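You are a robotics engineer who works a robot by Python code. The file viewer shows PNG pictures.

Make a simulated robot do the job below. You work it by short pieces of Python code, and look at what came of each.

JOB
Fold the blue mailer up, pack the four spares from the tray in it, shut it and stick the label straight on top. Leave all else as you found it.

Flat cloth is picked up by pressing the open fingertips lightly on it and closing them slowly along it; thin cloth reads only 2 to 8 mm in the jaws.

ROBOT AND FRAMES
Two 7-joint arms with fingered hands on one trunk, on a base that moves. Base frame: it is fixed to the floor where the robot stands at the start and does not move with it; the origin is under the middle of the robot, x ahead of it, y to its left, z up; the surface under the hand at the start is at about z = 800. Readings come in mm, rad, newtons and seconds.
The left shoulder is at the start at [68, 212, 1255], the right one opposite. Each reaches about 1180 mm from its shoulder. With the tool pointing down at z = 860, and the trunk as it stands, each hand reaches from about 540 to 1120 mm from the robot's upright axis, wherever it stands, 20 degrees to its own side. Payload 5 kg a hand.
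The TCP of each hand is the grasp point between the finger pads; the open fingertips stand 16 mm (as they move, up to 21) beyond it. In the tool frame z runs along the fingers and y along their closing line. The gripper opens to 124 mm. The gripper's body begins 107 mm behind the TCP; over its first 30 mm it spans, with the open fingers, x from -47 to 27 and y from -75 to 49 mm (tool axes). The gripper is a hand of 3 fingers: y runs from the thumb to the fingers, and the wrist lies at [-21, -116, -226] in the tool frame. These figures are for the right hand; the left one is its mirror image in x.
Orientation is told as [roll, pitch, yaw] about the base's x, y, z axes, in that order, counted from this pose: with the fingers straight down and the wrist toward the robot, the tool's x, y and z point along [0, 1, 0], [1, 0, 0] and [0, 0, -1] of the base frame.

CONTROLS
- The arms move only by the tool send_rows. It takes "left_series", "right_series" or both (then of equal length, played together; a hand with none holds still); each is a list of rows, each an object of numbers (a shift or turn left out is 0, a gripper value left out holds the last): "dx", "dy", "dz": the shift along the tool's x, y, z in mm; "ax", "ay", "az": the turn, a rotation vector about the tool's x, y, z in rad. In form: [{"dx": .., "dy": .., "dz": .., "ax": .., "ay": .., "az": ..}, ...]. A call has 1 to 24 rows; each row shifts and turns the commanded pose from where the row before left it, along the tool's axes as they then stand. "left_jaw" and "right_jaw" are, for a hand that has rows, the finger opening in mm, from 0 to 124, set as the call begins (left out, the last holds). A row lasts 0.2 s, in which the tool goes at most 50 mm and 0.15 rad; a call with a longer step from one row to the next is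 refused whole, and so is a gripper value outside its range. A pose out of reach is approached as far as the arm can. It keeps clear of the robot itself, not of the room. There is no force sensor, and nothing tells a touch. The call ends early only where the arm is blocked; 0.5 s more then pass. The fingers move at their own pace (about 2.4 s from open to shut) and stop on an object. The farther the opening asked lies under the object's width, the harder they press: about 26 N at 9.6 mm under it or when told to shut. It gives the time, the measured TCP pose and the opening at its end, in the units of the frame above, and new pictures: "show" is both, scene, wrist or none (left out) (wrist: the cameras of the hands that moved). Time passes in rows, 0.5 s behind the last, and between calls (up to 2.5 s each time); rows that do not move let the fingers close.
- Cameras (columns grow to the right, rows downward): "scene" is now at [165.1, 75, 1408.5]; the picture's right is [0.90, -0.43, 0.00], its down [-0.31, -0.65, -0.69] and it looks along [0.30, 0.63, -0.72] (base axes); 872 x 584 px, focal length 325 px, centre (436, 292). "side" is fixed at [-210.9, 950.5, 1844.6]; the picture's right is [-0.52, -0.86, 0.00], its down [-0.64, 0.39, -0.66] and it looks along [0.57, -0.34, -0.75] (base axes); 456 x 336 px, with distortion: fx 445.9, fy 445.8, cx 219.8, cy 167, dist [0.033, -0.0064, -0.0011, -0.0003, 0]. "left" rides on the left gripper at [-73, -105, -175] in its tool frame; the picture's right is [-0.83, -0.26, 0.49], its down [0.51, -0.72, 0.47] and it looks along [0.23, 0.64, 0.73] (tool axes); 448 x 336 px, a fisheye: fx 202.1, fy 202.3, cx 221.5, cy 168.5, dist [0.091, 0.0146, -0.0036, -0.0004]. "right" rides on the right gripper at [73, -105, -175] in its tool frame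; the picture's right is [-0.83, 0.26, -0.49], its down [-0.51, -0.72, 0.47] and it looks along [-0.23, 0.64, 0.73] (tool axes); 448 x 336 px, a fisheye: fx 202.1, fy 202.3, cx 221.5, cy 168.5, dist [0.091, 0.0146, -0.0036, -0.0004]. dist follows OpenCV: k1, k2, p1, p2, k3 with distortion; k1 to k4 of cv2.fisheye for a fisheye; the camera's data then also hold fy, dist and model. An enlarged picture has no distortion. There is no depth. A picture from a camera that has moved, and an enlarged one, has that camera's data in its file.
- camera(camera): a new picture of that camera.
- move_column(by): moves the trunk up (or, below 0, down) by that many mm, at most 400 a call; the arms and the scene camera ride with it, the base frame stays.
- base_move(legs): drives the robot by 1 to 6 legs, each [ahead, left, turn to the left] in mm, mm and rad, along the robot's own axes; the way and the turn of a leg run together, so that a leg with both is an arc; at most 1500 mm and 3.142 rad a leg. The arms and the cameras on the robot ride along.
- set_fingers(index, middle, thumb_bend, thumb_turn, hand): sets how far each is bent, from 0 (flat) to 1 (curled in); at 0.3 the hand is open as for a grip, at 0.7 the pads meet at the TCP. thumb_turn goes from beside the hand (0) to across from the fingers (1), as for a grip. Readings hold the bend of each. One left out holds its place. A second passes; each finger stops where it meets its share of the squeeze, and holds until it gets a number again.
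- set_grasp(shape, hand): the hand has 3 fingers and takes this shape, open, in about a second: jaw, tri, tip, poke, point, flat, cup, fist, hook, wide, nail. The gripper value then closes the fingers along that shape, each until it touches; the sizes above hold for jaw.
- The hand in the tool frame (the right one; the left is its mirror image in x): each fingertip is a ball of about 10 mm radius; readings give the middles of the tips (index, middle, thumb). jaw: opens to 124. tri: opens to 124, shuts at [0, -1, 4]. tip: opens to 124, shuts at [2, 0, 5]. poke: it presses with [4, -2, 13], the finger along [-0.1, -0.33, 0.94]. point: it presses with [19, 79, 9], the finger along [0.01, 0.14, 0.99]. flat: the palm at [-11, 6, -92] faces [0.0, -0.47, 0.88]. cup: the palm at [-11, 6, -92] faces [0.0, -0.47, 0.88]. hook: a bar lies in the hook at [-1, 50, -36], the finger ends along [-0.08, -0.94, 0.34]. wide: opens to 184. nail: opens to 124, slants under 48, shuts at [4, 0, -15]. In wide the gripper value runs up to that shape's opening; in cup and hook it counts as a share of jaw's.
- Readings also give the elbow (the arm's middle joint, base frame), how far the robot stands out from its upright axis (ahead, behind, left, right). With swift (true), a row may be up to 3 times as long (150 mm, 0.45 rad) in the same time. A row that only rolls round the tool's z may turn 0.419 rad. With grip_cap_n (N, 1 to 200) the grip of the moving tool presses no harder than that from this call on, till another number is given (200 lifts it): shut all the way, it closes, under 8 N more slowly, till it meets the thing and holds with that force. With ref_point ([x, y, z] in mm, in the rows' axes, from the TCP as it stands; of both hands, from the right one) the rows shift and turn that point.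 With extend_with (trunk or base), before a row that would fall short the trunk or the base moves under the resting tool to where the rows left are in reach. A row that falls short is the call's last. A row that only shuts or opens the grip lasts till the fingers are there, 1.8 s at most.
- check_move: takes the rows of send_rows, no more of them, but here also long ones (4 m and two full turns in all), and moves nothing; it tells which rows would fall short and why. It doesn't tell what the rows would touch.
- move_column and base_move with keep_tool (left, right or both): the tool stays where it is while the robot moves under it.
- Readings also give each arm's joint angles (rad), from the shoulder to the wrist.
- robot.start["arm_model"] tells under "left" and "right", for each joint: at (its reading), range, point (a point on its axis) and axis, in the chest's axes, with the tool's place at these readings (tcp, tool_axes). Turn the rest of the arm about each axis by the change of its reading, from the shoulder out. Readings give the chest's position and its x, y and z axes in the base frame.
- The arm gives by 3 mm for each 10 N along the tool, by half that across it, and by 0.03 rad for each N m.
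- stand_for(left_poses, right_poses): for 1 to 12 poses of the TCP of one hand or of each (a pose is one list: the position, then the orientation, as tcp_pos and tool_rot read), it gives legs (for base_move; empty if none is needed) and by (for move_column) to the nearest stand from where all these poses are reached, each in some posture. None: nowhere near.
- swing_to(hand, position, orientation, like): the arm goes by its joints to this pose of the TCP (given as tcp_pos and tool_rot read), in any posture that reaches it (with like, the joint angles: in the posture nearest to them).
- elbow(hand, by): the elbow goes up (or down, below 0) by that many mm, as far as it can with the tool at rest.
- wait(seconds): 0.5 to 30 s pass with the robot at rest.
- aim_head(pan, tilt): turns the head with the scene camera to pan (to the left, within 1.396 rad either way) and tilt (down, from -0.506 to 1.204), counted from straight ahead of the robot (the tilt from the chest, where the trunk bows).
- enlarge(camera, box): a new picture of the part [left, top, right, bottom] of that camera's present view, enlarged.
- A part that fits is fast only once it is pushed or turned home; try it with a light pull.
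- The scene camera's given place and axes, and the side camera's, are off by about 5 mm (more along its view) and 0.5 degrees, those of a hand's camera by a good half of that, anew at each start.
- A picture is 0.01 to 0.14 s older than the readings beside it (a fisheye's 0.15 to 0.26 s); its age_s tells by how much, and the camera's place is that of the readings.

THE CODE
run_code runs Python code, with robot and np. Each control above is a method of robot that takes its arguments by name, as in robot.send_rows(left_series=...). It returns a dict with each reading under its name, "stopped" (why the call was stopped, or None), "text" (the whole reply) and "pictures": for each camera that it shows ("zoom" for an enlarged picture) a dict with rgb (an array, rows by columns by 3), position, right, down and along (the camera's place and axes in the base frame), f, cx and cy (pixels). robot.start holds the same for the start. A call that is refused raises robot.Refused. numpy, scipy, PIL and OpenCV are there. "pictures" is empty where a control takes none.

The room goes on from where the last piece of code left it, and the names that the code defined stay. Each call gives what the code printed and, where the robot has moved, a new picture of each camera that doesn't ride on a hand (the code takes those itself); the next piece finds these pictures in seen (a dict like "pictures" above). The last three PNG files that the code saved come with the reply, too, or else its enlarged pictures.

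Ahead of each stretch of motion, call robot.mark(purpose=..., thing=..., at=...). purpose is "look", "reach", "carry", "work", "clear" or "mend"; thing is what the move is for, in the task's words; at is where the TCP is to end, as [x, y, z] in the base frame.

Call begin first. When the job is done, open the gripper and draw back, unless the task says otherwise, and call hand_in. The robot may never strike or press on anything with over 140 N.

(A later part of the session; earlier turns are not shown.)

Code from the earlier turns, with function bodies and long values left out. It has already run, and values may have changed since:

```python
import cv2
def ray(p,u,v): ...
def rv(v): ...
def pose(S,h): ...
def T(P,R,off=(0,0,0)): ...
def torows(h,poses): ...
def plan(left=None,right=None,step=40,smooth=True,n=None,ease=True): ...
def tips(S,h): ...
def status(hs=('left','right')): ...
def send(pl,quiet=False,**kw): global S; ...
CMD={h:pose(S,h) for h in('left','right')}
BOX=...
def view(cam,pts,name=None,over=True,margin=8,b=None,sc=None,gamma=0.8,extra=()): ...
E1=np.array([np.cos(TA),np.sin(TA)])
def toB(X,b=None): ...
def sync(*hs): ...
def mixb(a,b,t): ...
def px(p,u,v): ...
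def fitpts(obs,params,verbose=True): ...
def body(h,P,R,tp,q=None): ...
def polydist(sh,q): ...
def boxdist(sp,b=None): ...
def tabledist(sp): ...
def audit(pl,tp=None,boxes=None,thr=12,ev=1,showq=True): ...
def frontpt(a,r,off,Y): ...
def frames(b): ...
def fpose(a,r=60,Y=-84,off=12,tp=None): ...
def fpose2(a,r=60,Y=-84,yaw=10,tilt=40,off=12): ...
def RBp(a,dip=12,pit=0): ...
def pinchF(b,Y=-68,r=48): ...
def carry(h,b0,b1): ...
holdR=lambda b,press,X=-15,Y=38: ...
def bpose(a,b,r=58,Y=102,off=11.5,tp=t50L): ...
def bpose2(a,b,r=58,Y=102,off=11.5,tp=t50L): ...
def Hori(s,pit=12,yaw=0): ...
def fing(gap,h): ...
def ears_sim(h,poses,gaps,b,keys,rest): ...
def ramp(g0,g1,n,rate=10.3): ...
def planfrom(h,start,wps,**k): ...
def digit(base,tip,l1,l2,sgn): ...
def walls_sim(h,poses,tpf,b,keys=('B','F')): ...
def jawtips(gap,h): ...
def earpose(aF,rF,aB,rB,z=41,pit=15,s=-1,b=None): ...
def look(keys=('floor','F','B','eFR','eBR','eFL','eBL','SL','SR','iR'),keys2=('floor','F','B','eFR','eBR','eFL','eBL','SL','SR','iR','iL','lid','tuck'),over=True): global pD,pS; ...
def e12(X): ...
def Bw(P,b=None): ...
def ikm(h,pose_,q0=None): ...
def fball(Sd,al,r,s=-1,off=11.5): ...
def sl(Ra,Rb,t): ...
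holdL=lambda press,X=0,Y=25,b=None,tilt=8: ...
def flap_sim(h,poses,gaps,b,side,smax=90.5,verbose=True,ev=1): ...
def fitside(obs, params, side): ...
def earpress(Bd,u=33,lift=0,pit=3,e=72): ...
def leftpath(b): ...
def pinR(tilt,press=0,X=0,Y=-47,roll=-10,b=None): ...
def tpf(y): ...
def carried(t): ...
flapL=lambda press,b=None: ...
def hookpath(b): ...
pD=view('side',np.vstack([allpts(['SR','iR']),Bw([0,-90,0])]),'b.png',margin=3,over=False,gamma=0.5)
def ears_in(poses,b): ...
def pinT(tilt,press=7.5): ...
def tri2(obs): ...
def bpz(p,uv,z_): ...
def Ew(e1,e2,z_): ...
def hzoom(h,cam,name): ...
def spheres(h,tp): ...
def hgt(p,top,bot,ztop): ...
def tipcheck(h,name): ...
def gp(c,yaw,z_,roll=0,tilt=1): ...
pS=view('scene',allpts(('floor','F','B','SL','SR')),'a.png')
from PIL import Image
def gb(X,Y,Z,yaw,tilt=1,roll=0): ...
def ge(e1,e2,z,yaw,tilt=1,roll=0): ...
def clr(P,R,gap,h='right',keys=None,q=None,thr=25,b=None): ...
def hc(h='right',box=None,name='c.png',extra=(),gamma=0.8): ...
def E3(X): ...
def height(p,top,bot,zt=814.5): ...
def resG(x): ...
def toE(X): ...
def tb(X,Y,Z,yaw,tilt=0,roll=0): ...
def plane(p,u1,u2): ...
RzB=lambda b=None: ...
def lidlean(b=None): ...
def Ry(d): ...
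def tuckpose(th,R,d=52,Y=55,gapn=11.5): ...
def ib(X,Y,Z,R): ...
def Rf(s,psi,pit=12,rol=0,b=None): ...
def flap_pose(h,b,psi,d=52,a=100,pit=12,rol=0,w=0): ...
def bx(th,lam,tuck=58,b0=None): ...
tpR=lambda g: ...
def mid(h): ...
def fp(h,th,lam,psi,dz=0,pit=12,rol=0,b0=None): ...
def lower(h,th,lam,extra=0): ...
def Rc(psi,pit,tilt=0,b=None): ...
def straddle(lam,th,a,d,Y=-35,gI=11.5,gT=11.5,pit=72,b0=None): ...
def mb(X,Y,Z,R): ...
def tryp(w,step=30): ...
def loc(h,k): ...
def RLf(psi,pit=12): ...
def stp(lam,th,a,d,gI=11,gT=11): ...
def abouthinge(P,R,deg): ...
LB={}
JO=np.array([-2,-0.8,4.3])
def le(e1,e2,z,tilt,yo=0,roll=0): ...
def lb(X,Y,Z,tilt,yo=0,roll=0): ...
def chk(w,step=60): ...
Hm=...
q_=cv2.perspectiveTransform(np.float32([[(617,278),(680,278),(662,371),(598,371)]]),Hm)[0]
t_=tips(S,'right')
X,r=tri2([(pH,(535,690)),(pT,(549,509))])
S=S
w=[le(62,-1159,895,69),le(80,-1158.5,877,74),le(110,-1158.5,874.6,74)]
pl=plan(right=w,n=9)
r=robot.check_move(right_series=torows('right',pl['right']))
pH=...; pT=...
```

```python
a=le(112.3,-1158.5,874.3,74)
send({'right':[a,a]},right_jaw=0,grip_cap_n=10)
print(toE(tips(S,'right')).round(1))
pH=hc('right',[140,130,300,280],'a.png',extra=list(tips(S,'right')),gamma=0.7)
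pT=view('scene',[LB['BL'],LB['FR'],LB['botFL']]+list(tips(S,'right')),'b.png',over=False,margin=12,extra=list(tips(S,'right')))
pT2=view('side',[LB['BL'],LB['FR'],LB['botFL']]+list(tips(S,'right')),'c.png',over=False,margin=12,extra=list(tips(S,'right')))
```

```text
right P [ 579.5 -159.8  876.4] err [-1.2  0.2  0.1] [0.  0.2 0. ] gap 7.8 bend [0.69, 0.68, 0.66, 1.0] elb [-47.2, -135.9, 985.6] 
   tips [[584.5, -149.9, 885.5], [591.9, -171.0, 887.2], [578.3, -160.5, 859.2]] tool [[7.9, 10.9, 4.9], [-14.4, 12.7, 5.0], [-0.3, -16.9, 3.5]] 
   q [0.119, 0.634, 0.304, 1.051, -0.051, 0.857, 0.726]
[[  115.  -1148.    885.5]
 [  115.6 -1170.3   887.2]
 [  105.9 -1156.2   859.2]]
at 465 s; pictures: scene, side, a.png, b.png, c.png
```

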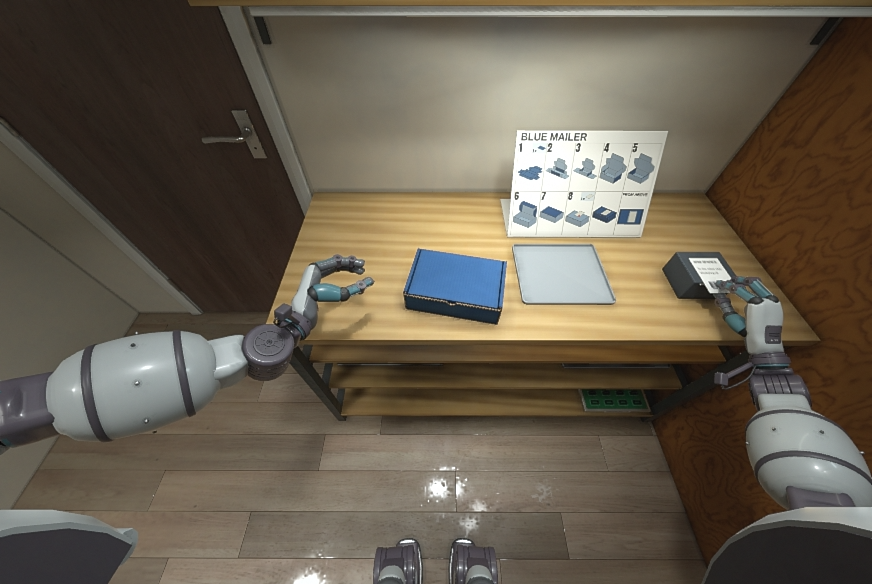

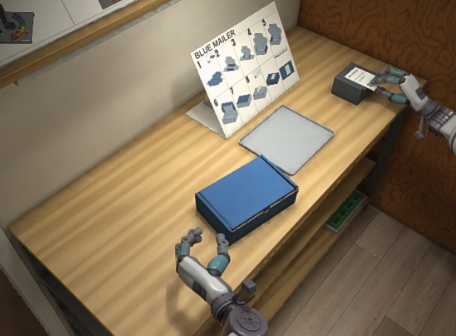

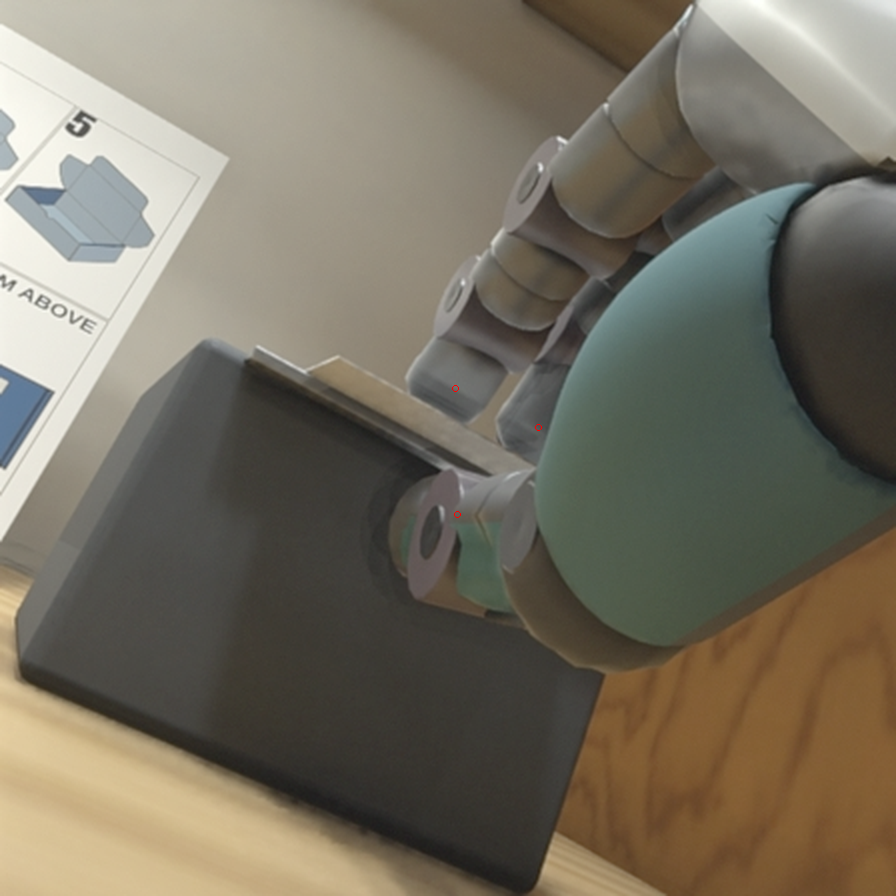

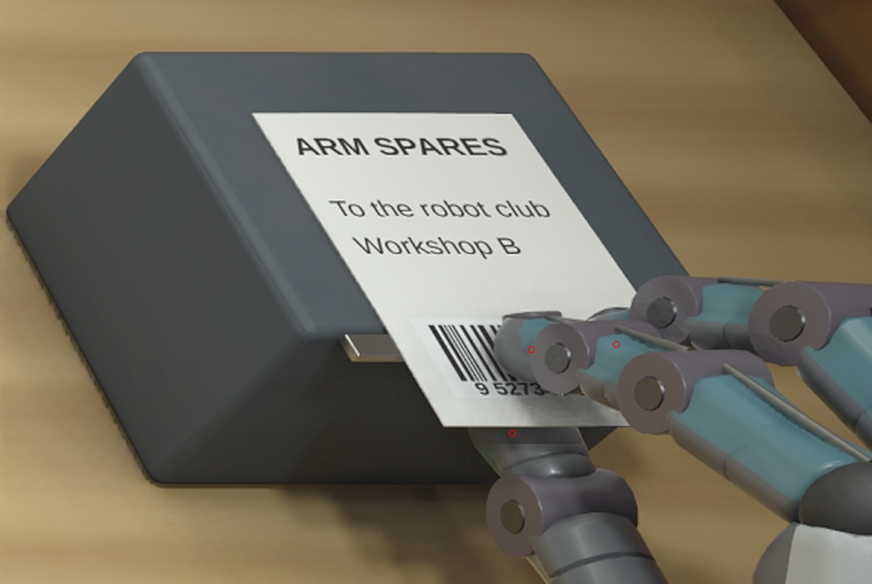

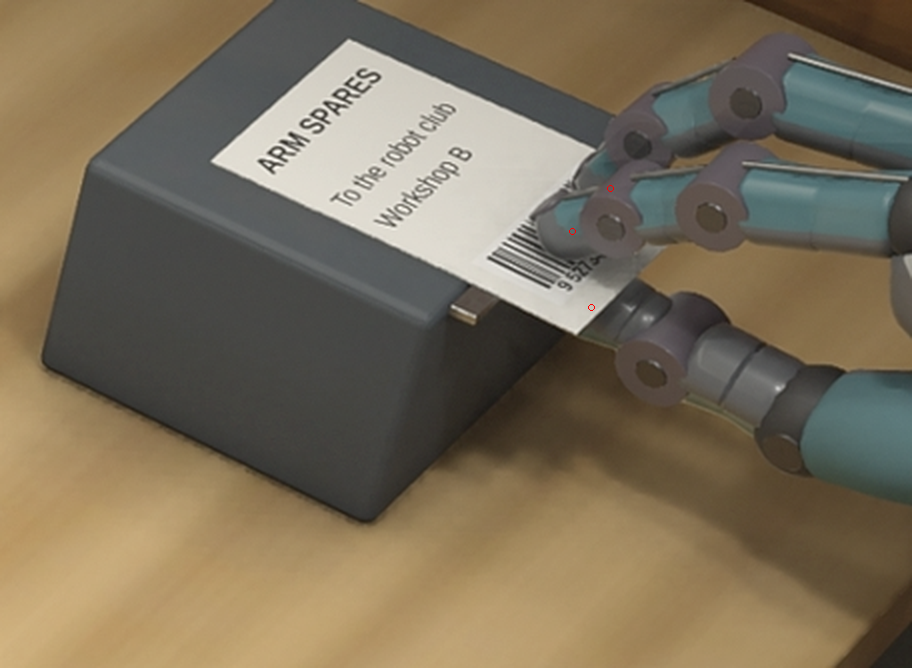

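```python
S=robot.wait(seconds=0.5); status(('right',))
print(toE(tips(S,'right')).round(1))
pH=hc('right',[140,130,300,280],'a.png',extra=list(tips(S,'right')),gamma=0.7)
pT=view('scene',[LB['BL'],LB['FR'],LB['botFL']]+list(tips(S,'right')),'b.png',over=False,margin=12,extra=list(tips(S,'right')))
```

```text
right P [ 579.3 -159.8  876.5] err [-1.4  0.2  0.2] [-0.   0.2 -0.1] gap 0.2 bend [0.7, 0.7, 0.7, 1.0] elb [-47.2, -135.9, 985.6] 
   tips [[583.9, -148.9, 883.6], [591.2, -173.2, 883.6], [580.6, -159.9, 866.1]] tool [[9.0, 9.0, 5.4], [-16.4, 8.9, 5.0], [-0.5, -9.6, 4.1]] 
   q [0.119, 0.634, 0.304, 1.051, -0.051, 0.859, 0.726]
[[  114.8 -1146.9   883.6]
 [  114.3 -1172.3   883.6]
 [  108.3 -1156.4   866.1]]
at 465 s; pictures: scene, side, a.png, b.png
```

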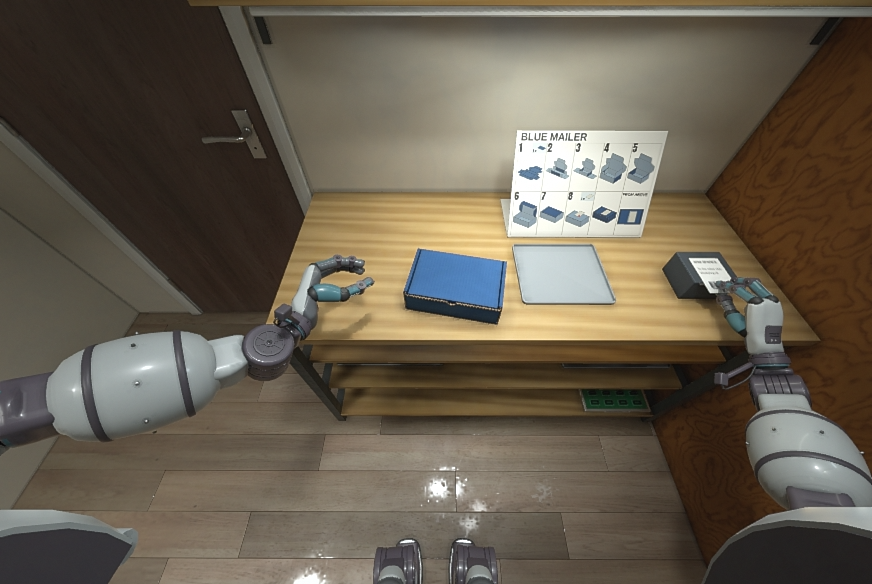

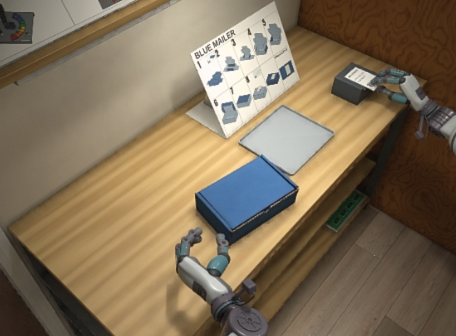

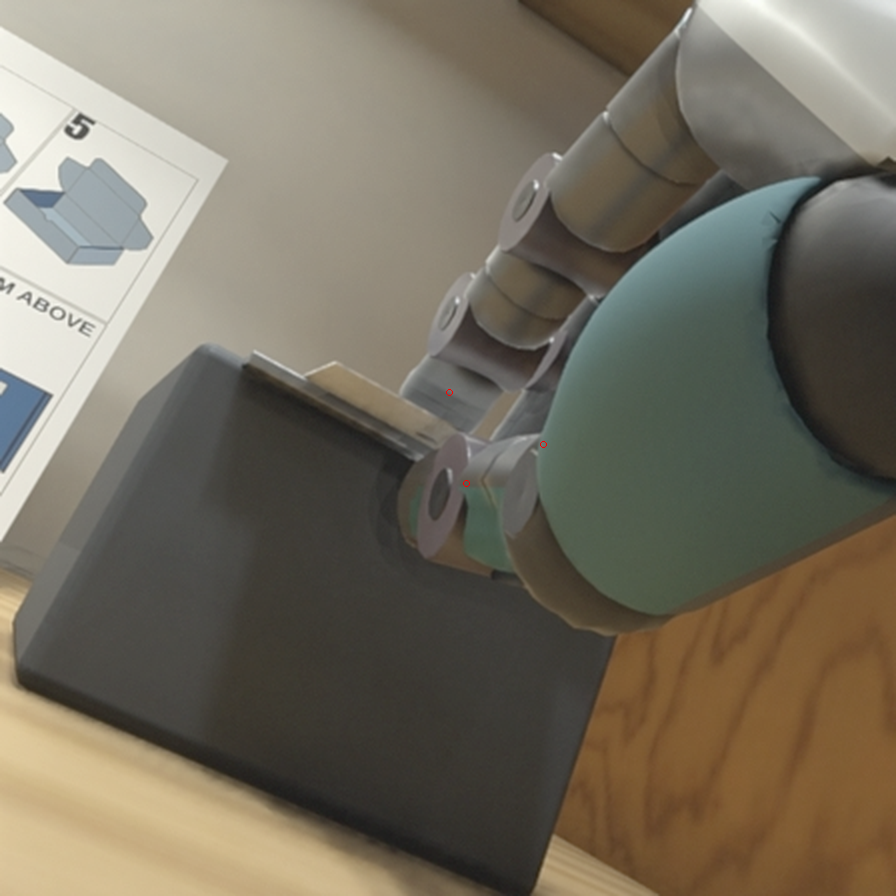

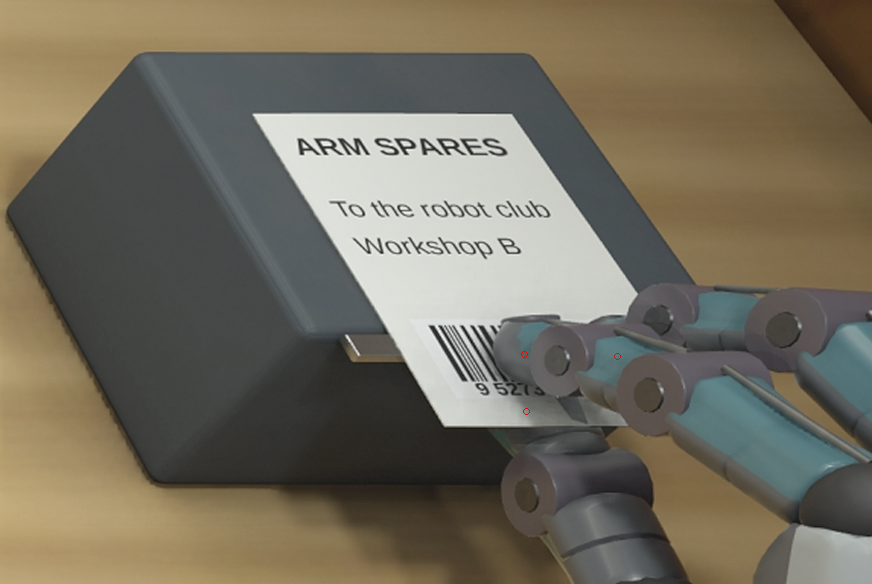

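```python
pr=[le(112.3-dx,-1158.5,874.3+dz,74) for dx,dz in((0.5,2),(1.5,6),(3,12),(6,20),(10,30),(15,42),(19,52),(21,57))]
robot.mark(purpose='carry',thing='label',at=[float(x) for x in lb(-42,-19,115,68)[0]])
send({'right':pr})
print(toE(tips(S,'right')).round(1))
pH=hc('right',[110,110,330,300],'a.png',extra=list(tips(S,'right')),gamma=0.7)
pT=view('scene',[LB['BL'],LB['FR'],LB['botFL']]+list(tips(S,'right')),'b.png',over=False,margin=16,extra=list(tips(S,'right')))
pT2=view('side',[LB['BL'],LB['FR'],LB['botFL']]+list(tips(S,'right')),'c.png',over=False,margin=16,extra=list(tips(S,'right')))
```

```text
right P [ 558.1 -167.3  931.5] err [-2.6 -0.9 -1.8] [ 0.   0.2 -0.1] gap 0.2 bend [0.71, 0.7, 0.69, 1.0] elb [-87.0, -162.3, 997.4] 
   tips [[562.0, -157.0, 935.8], [569.4, -180.8, 936.0], [558.0, -166.7, 921.7]] tool [[8.6, 6.0, 5.4], [-16.3, 6.2, 5.1], [0.6, -9.4, 2.8]] 
   q [-0.009, 0.663, 0.375, 1.255, -0.017, 0.738, 0.761]
[[   91.5 -1147.9   935.8]
 [   91.2 -1172.8   936. ]
 [   84.7 -1155.9   921.7]]
at 467 s; pictures: scene, side, a.png, b.png, c.png
```

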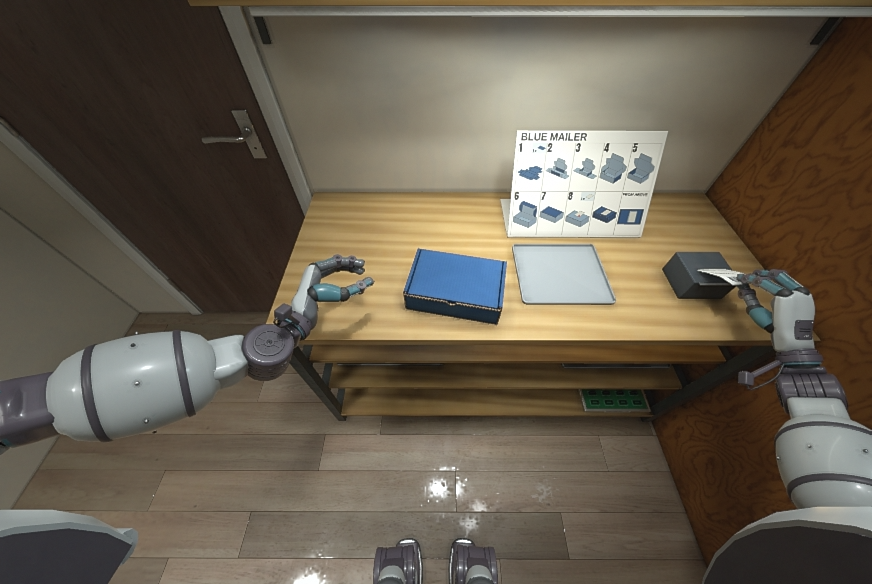

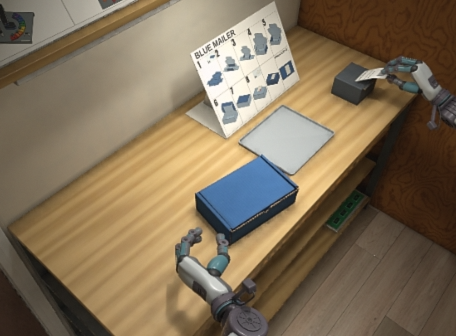

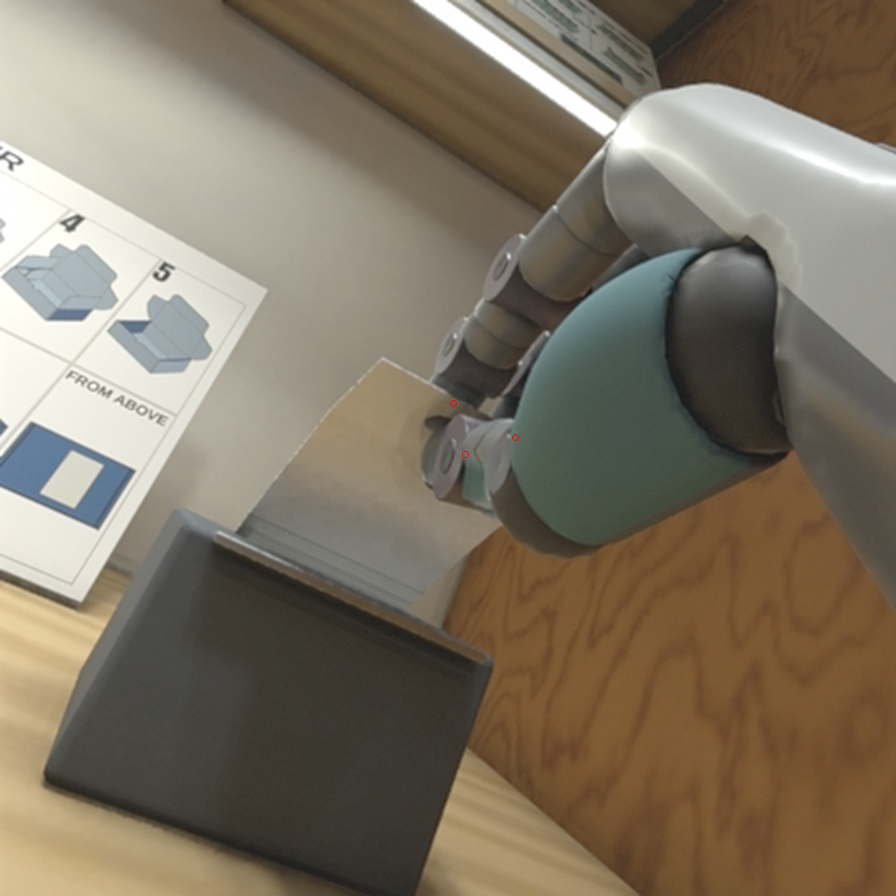

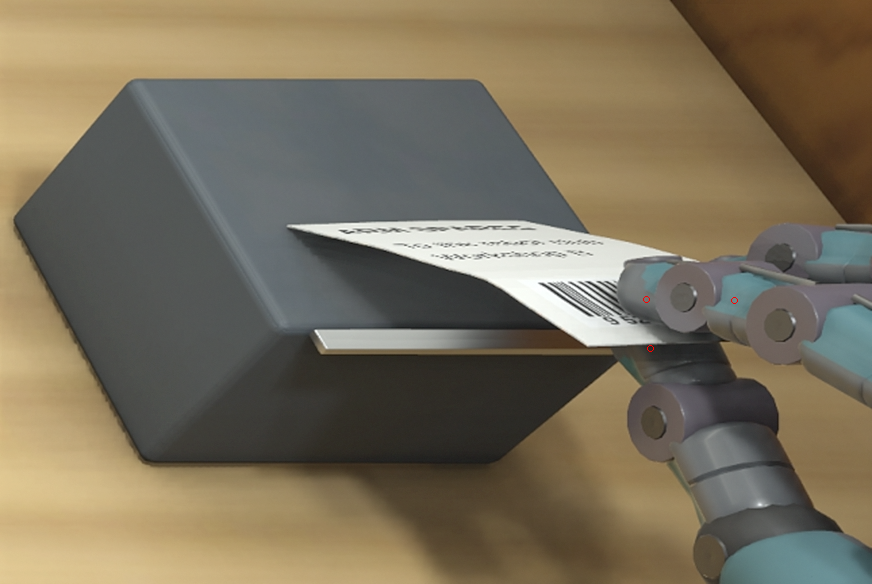

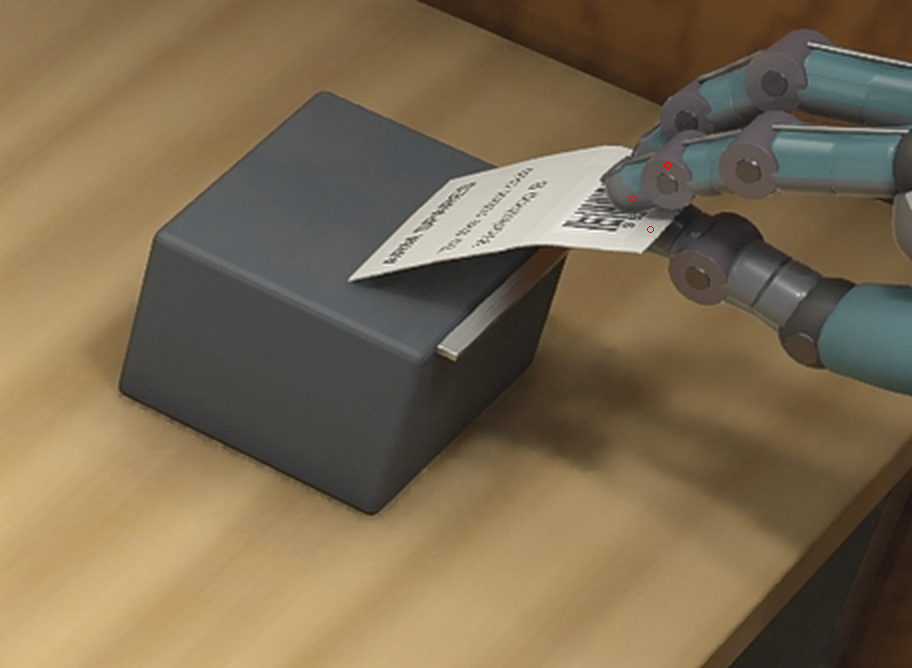

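```python
Pm,Rm=pose(S,'right'); LL={}
for n_,a_,b_ in(('farL',(287,226),(349,281)),('farR',(528,221),(452,177)),('kinkL',(490,283),(538,246)),('nearL',(586,346),(639,254))):
    X,r=tri2([(pT,a_),(pT2,b_)]); LL[n_]=X; print(n_,E3(X),round(r,1),'tool',((X-Pm)@Rm).round(1))
for a_,b_ in(('nearL','kinkL'),('kinkL','farL')):
    v=LL[b_]-LL[a_]; print(a_,b_,np.linalg.norm(v).round(1),'slope',np.degrees(np.arcsin(v[2]/np.linalg.norm(v))).round(1))
```

```text
farL [  170.1 -1120.2   876.7] 0.1 tool [ 36.4 -28.9  97.3]
farR [  173.4 -1200.5   875.7] 0.3 tool [-43.9 -28.8 100.8]
kinkL [  109.4 -1122.6   921.4] 0.1 tool [33.9 -2.9 26.6]
nearL [   75.7 -1123.2   934.4] 0.0 tool [33.3  0.3 -9.4]
nearL kinkL 36.2 slope -21.2
kinkL farL 75.4 slope -36.3
at 467 s; pictures: none, as the robot has not moved
```

```python
LC={}
for n_,a_,b_ in(('BL',(226,58),(165,285)),('BR',(733,133),(541,63)),('FR',(702,425),(752,267)),('FL',(143,335),(371,511))):
    X,r=tri2([(pS,a_),(pD,b_)]); LC[n_]=X; print(n_,toB(X).round(1),round(r,1))
for nm,p,uvs in(('scene',pS,((226,58),(733,133),(702,425),(143,335))),('side',pD,((165,285),(541,63),(752,267),(371,511)))):
    C=np.array([toB(bpz(p,uv,877.5)) for uv in uvs]); 
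    ya=[np.degrees(np.arctan2(*(C[0]-C[3])[[1,0]])),np.degrees(np.arctan2(*(C[1]-C[2])[[1,0]])),np.degrees(np.arctan2(*(C[0]-C[1])[[1,0]]))-90,np.degrees(np.arctan2(*(C[3]-C[2])[[1,0]]))-90]
    print(nm,C.mean(0).round(1),np.round(ya,2),C[:,:2].round(1).tolist())
print(BOX)
```

```text
BL [ 76.  111.1  78.3] 0.4
BR [  74.1 -109.7   80.8] 0.4
FR [ -71.9 -110.2   70.7] 0.8
FL [-72.1 111.   72.2] 0.4
scene [ 0.9  0.4 77. ] [ 0.58 -0.01 -0.16  0.14] [[77.8, 111.4], [77.2, -109.9], [-75.4, -109.9], [-75.9, 109.8]]
side [ 0.9  1.4 77. ] [-0.79 -2.64  0.16 -0.51] [[76.4, 110.8], [77.0, -112.5], [-76.0, -105.5], [-74.0, 112.8]]
{'x': 412.3, 'y': 481.27, 'yaw': 6.6, 'z': 802, 'F': 87.97, 'B': 85.88, 'eFL': 90, 'eFR': 89.83, 'eBL': 90, 'eBR': 90, 'SL': 90, 'SR': 89.39, 'tL': 90, 'tR': 90, 'iL': 90, 'iR': 90, 'lid': 96.12, 'tuck': 83.0, 'dL': 89.46, 'dR': 87.24, 'roll': 0, 'pitch': 0}
at 467 s; pictures: none, as the robot has not moved
```

```python
BOX.update(lid=95.3)
def RLp(pit,psi=0,tilt=0): return RzB()@Ry(-tilt)@rv([0,0,np.radians(psi)])@Hori(1,pit,0)
LO=np.array([15.5,12.5,5.0])
w=[le(78,-1150,968,74),le(62,-1020,990,73,-2),le(72,-720,990,72,-7),lb(-32,-70,176,72),lb(-28,-16.5,165,72)]
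pr=plan(right=w,step=36)['right']; n=len(pr); print(n)
cL=toB(CMD['left'][0]+CMD['left'][1]@LO); print(cL)
for nm,wl in {'a':[T(Bw([-20,205,160]),RLp(12,12),LO),T(Bw([20,170,165]),RLp(25,-5),LO),T(Bw([44,85,150]),RLp(52,-5,-8),LO)],
              'b':[T(Bw([0,190,165]),RLp(25,15),LO),T(Bw([44,85,150]),RLp(45,0,-8),LO)]}.items():
    pL=plan(left=wl+[T(Bw([44,-19,86]),wl[-1][1],LO)],step=36)['left']
    r=robot.check_move(left_series=torows('left',pL[:24])); print(nm,len(pL),r['text'].split('\n')[0][:200])
r=robot.check_move(right_series=torows('right',pr[:24])); print(r['text'][:120])
```

```text
20
[-85.04 214.95 136.79]
a 15 every row is in reach
b 12 every row is in reach
every row is in reach
right fingertips at the last pose, as now bent (base frame): [[388.0, 472.0, 972.0], [391.0, 448.0
at 467 s; pictures: scene, side
```

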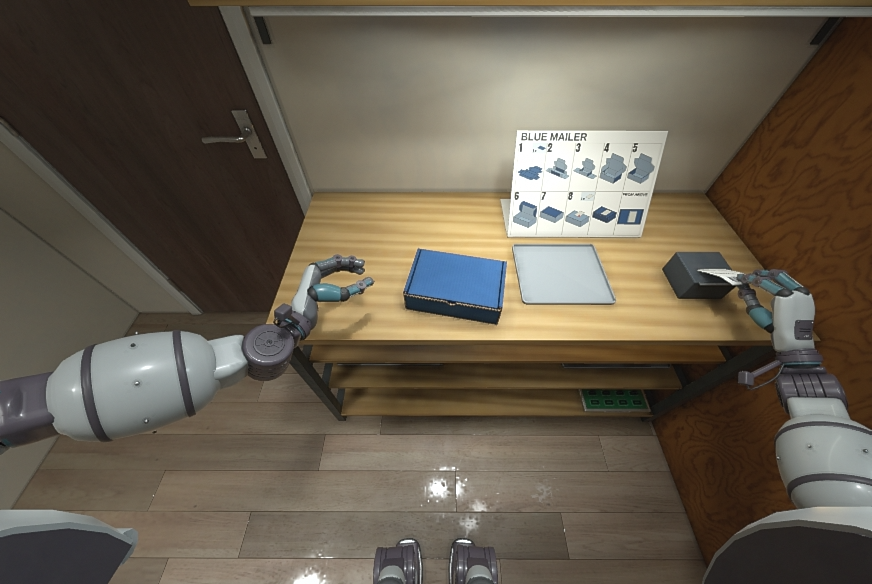

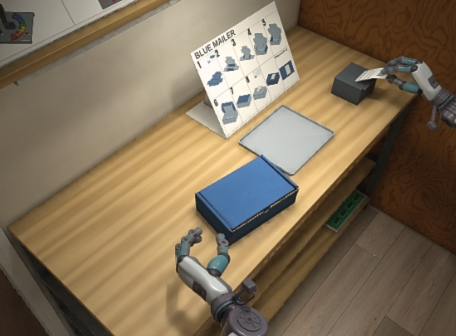

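```python
w=[le(78,-1150,970,74),le(62,-1020,995,73,-2),le(72,-720,998,72,-7),lb(-32,-75,186,72),lb(-26,-16.5,175,72)]
pr=plan(right=w,step=33)['right']; n=len(pr)
wl=[T(Bw([-5,195,165]),RLp(20,14),LO),T(Bw([44,95,145]),RLp(48,-3,-8),LO)]
pL=plan(left=wl,n=13)['left']; pL=[CMD['left']]*(n-len(pL))+pL
pl={'right':pr,'left':pL}; print(n)
audit(pl,tp={'left':jawtips(8,'left')},thr=25,showq=False)
r=robot.check_move(right_series=torows('right',pr),left_series=torows('left',pL)); print(r['text'][:120])
if 'every row' in r['text']:
    send(pl,left_jaw=8,grip_cap_n=10)
    P_=[Bw([x,y,z]) for x in(-80,80) for y in(-125,125) for z in(75,175)]
    pT=view('scene',P_,'a.png',over=False,margin=2,extra=list(tips(S,'right')))
    pT2=view('side',P_,'b.png',over=False,margin=2,extra=list(tips(S,'right')))
    pH=hc('left',None)
```

```text
22
every row is in reach
left fingertips at the last pose, as now bent (base frame): [[461.0, 564.0, 960.0], [459.0, 581.0,
right P [383.6 462.4 976.5] err [-0.7 -1.  -1.1] [-0.2  0.2 -0.2] gap 0.2 bend [0.71, 0.7, 0.69, 1.0] elb [-128.8, 60.7, 893.6] 
   tips [[389.8, 472.4, 980.2], [392.4, 447.3, 982.1], [383.8, 462.6, 965.9]] tool [[9.2, 5.8, 5.7], [-16.0, 7.5, 4.9], [0.2, -10.0, 3.5]] 
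   q [0.106, 0.208, -0.579, 1.936, 1.424, 0.806, -1.515]
left P [435.9 571.6 962. ] err [ 0.7 -0.4  0.8] [ 0.  -0.1  0.2] gap 8.1 bend [0.68, 0.67, 0.68, 1.0] elb [-59.3, 937.2, 1196.3] 
   tips [[449.9, 561.8, 962.6], [446.7, 579.7, 946.9], [421.4, 568.2, 961.3]] tool [[-9.5, 13.1, 5.4], [14.5, 13.3, 4.9], [0.0, -14.5, 3.7]] 
   q [1.267, 0.766, -1.384, 1.642, 1.454, -0.62, 0.785]
at 473 s; pictures: scene, side, a.png, b.png, c.png
```

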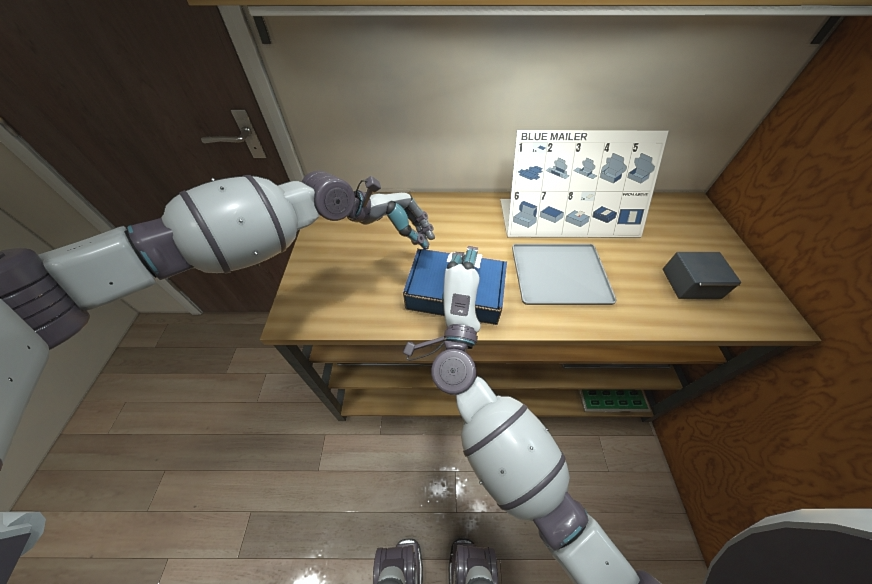

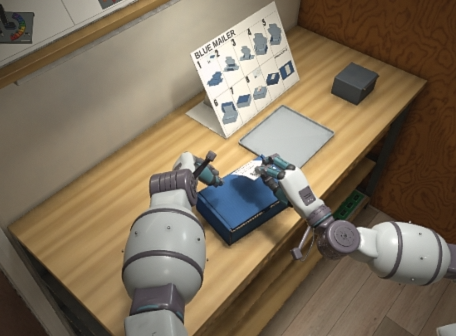

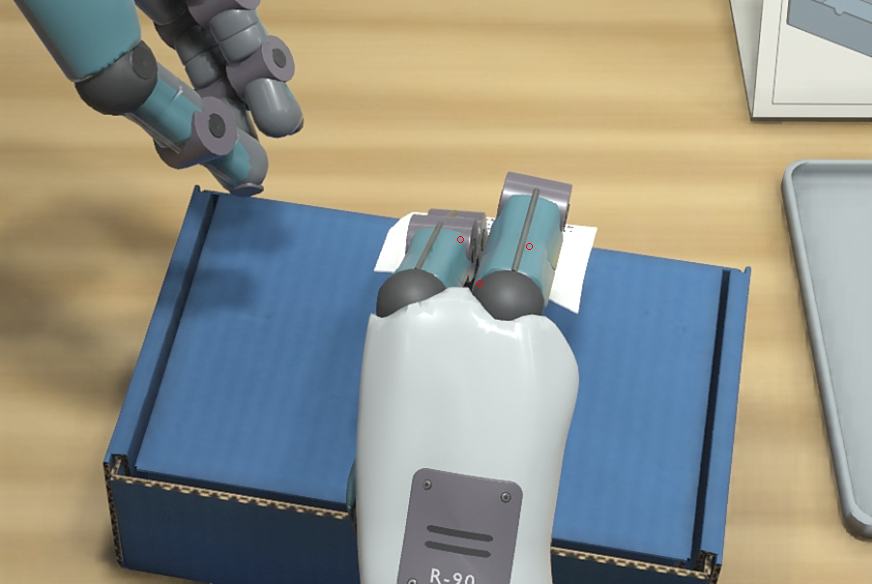

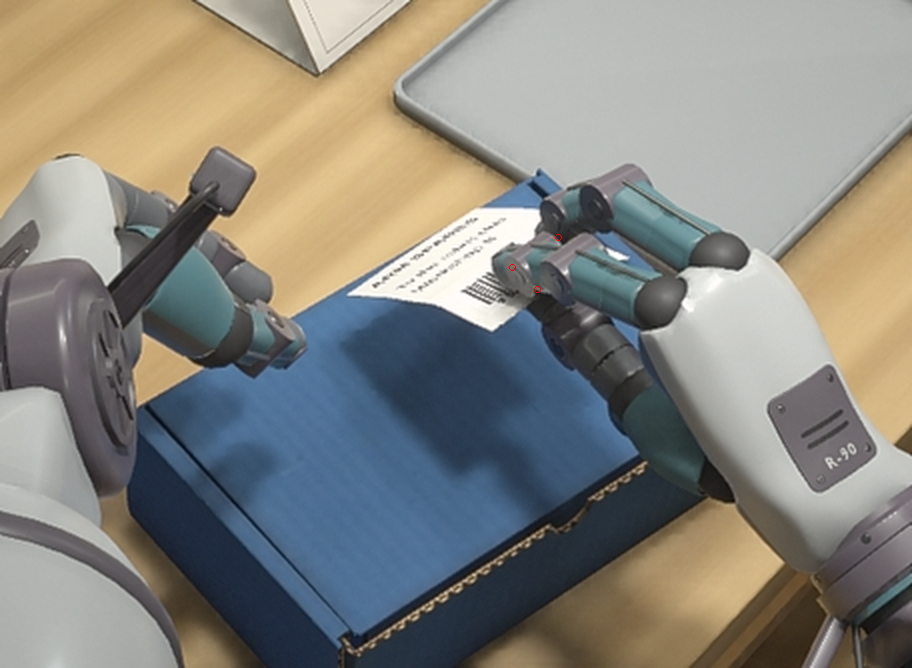

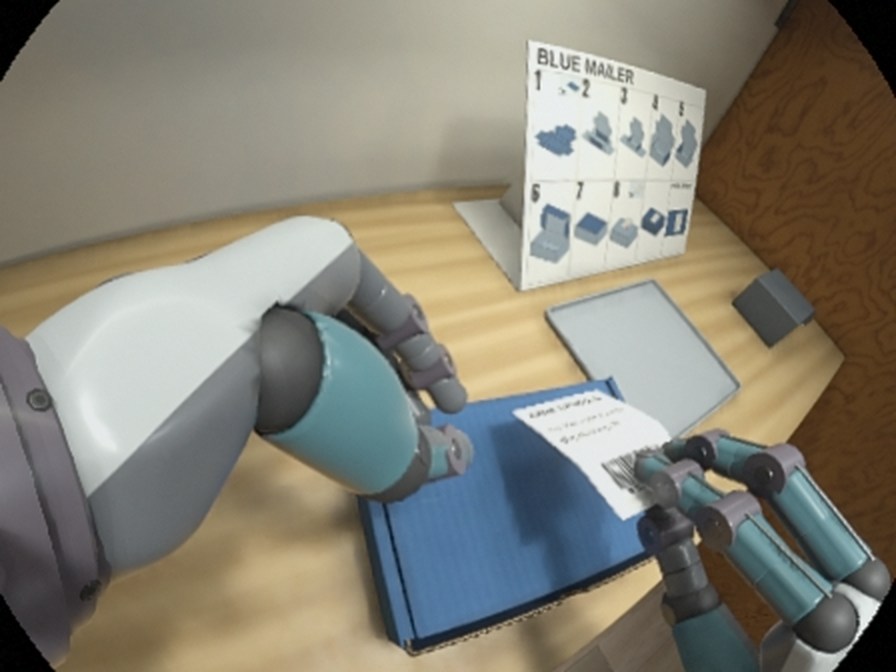

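```python
P_=[Bw([x,y,z]) for x,z in((-45,178),(60,120)) for y in(-60,25)]
pT=view('scene',P_,'a.png',over=False,margin=6,gamma=1.3)
pT2=view('side',P_,'b.png',over=False,margin=6,gamma=1.3)
pH=hc('left',[240,175,350,275],gamma=1.3)
```

```text
at 473 s; pictures: a.png, b.png, c.png
```

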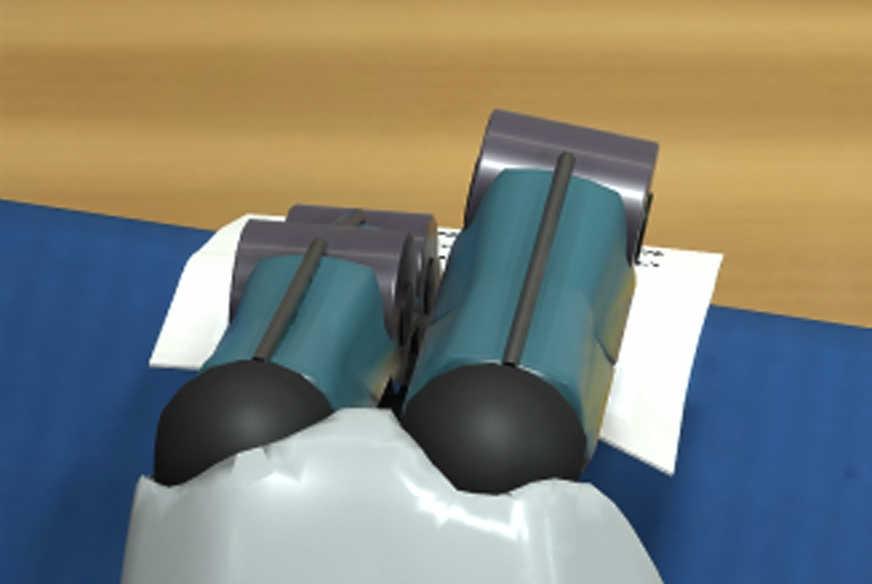

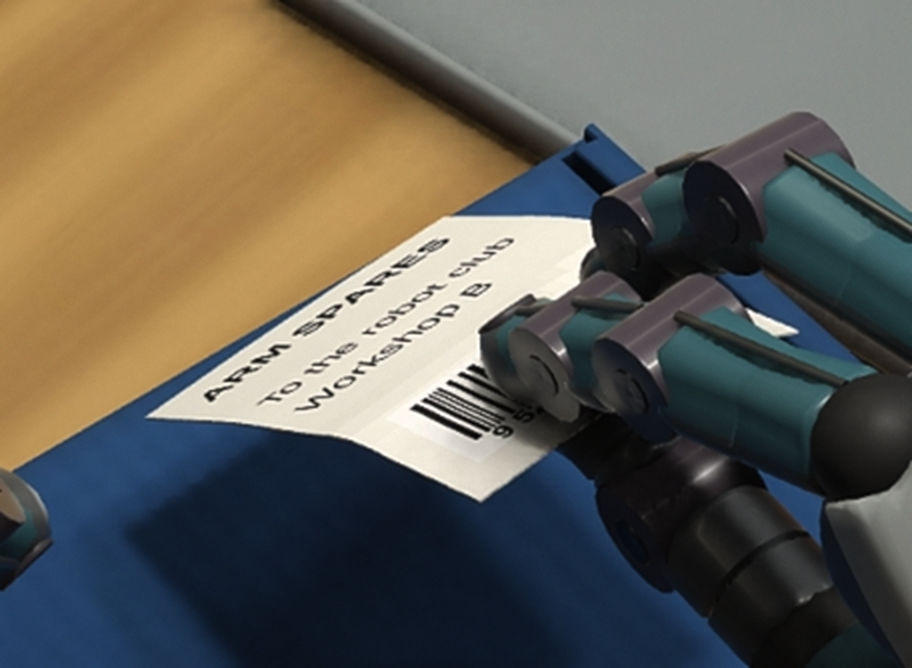

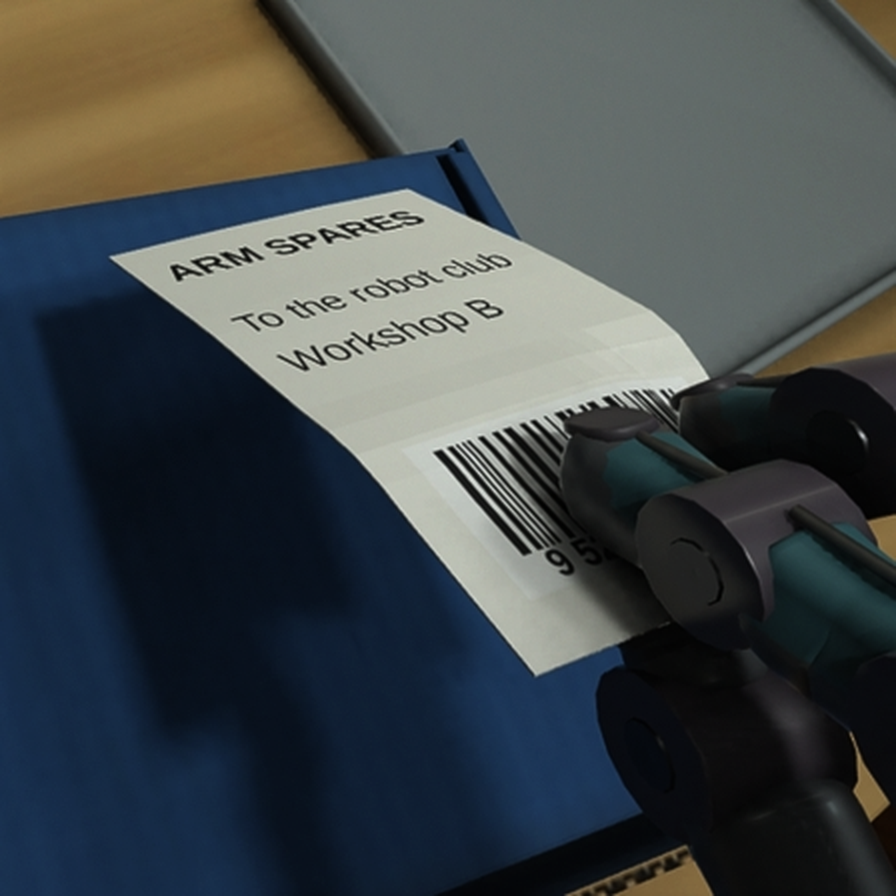

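```python
Pm,Rm=pose(S,'right'); LL={}
for n_,o_ in(('farL',[(pT,(247,214)),(pT2,(146,417)),(pH,(109,257))]),('farR',[(pT,(723,254)),(pT2,(447,215)),(pH,(410,190))]),('nearL',[(pT,(150,366)),(pT2,(482,501)),(pH,(535,677))]),('nearR',[(pT,(673,474)),(pT2,(798,333))])):
    X,r=tri2(o_); X2,r2=tri2(o_[:2]); LL[n_]=X; print(n_,toB(X).round(1),round(r,1),'fixed only',toB(X2).round(1),round(r2,1),'tool',((X2-Pm)@Rm).round(1))
print('JO',toB(Pm+Rm@JO).round(1),toB(tips(S,'right')).round(1))
print('lid corner BR by side+hand',toB(tri2([(pT2,(563,162)),(pH,(437,157))])[0]).round(1))
```

```text
farL [ 47.5  21.2 115.8] 1.2 fixed only [ 49.3  21.1 114. ] 0.3 tool [ 36.9 -33.8  95.3]
farR [ 49.  -54.4 120.7] 1.2 fixed only [ 50.9 -54.9 119. ] 0.4 tool [-39.1 -28.6  95.4]
nearL [-44.5  21.9 179.4] 0.5 fixed only [-44.1  21.9 178.6] 0.0 tool [ 37.3  -1.7 -13.6]
nearR [-45.3 -52.3 173.4] 0.2 fixed only [-45.3 -52.3 173.4] 0.2 tool [-36.9  -7.1 -12.9]
JO [-26.9 -17.5 173.9] [[-23.4  -6.3 179.7]
 [-23.7 -31.5 181.6]
 [-30.5 -15.3 165.4]]
lid corner BR by side+hand [  73.2 -107.8   79.4]
at 473 s; pictures: none, as the robot has not moved
```

```python
X,r=tri2([(pT2,(622,542)),(pH,(652,742))]); print('thumb knob',toB(X).round(1),round(r,1),'tool',((X-Pm)@Rm).round(1))
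bias=Pm-CMD['right'][0]; print(bias)
bC=dict(BOX)
for tl,h_ in((72,26),(66,26),(66,23)):
    P,R=lb(58.5-np.sqrt(95**2-h_**2),-20,77+h_,tl); d=boxdist(body('right',P,R,S['right_fingertips']),bC)
    print(tl,h_,{k:(round(v[0],1),v[1]) for k,v in d.items() if k in('F','lid')},'knob',toB(P+R@((X-Pm)@Rm)).round(1),'table',tabledist(body('right',P,R,S['right_fingertips'])))
```

```text
thumb knob [-57.2  -1.5 165.1] 1.7 tool [ 13.9 -18.6 -21.8]
[-0.72 -1.04 -1.09]
72 26 {'F': (np.float64(1.0), 'thumb'), 'lid': (np.float64(6.7), 'thumb')} knob [-63.2  -4.1  94.1] table (np.float64(72.68982289158271), 'thumb')
66 26 {'F': (np.float64(6.0), 'thumb'), 'lid': (np.float64(9.4), 'thumb')} knob [-63.9  -4.1  97.4] table (np.float64(79.91477787353074), 'thumb')
66 23 {'F': (np.float64(3.0), 'thumb'), 'lid': (np.float64(6.4), 'thumb')} knob [-64.7  -4.1  94.4] table (np.float64(76.91477787353074), 'thumb')
at 473 s; pictures: none, as the robot has not moved
```

```python
def lbb(*a,**k): P,R=lb(*a,**k); return (P-bias,R)
w=[lbb(-18.5,-20,146,72,0.5),lbb(-17.7,-20,135,72,0.5),lbb(-22.5,-20,126,70.5,0.5),lbb(-27.8,-20,116,68,0.5),lbb(-32.3,-20,104.5,65,0.5)]
pl=plan(right=w,n=11)
r=robot.check_move(right_series=torows('right',pl['right'])); print(r['text'][:60])
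if 'every row' in r['text']:
    send(pl)
    Pm,Rm=pose(S,'right'); print(toB(Pm+Rm@JO).round(1))
    TG=[Bw([1.5+x,-19+y,z]) for x,y,z in((57,38,77.3),(57,-38,77.3),(-57,-38,75.3),(-57,38,75.3))]
    P_=[Bw([x,y,77]) for x in(-80,82) for y in(-120,120)]
    pT=view('scene',P_,'a.png',over=False,margin=2,extra=TG,gamma=1)
    pT2=view('side',P_,'b.png',over=False,margin=2,extra=TG,gamma=1)
    pH=hc('left',[225,185,365,325],gamma=1.1,extra=TG)
```

```text
every row is in reach
right fingertips at the last pose, as 
right P [379.5 460.  908.4] err [ 0.  -0.3 -0.2] [-0.  -0.1  0.1] gap 0.2 bend [0.71, 0.7, 0.69, 1.0] elb [-142.9, 61.1, 888.8] 
   tips [[385.9, 470.1, 911.3], [389.1, 445.1, 913.1], [378.4, 460.1, 897.9]] tool [[9.2, 5.8, 5.7], [-16.0, 7.5, 4.9], [0.2, -10.0, 3.5]] 
   q [0.073, 0.201, -0.569, 1.866, 1.475, 0.789, -1.492]
[-31.4 -19.3 105.4]
at 476 s; pictures: scene, side, a.png, b.png, c.png
```

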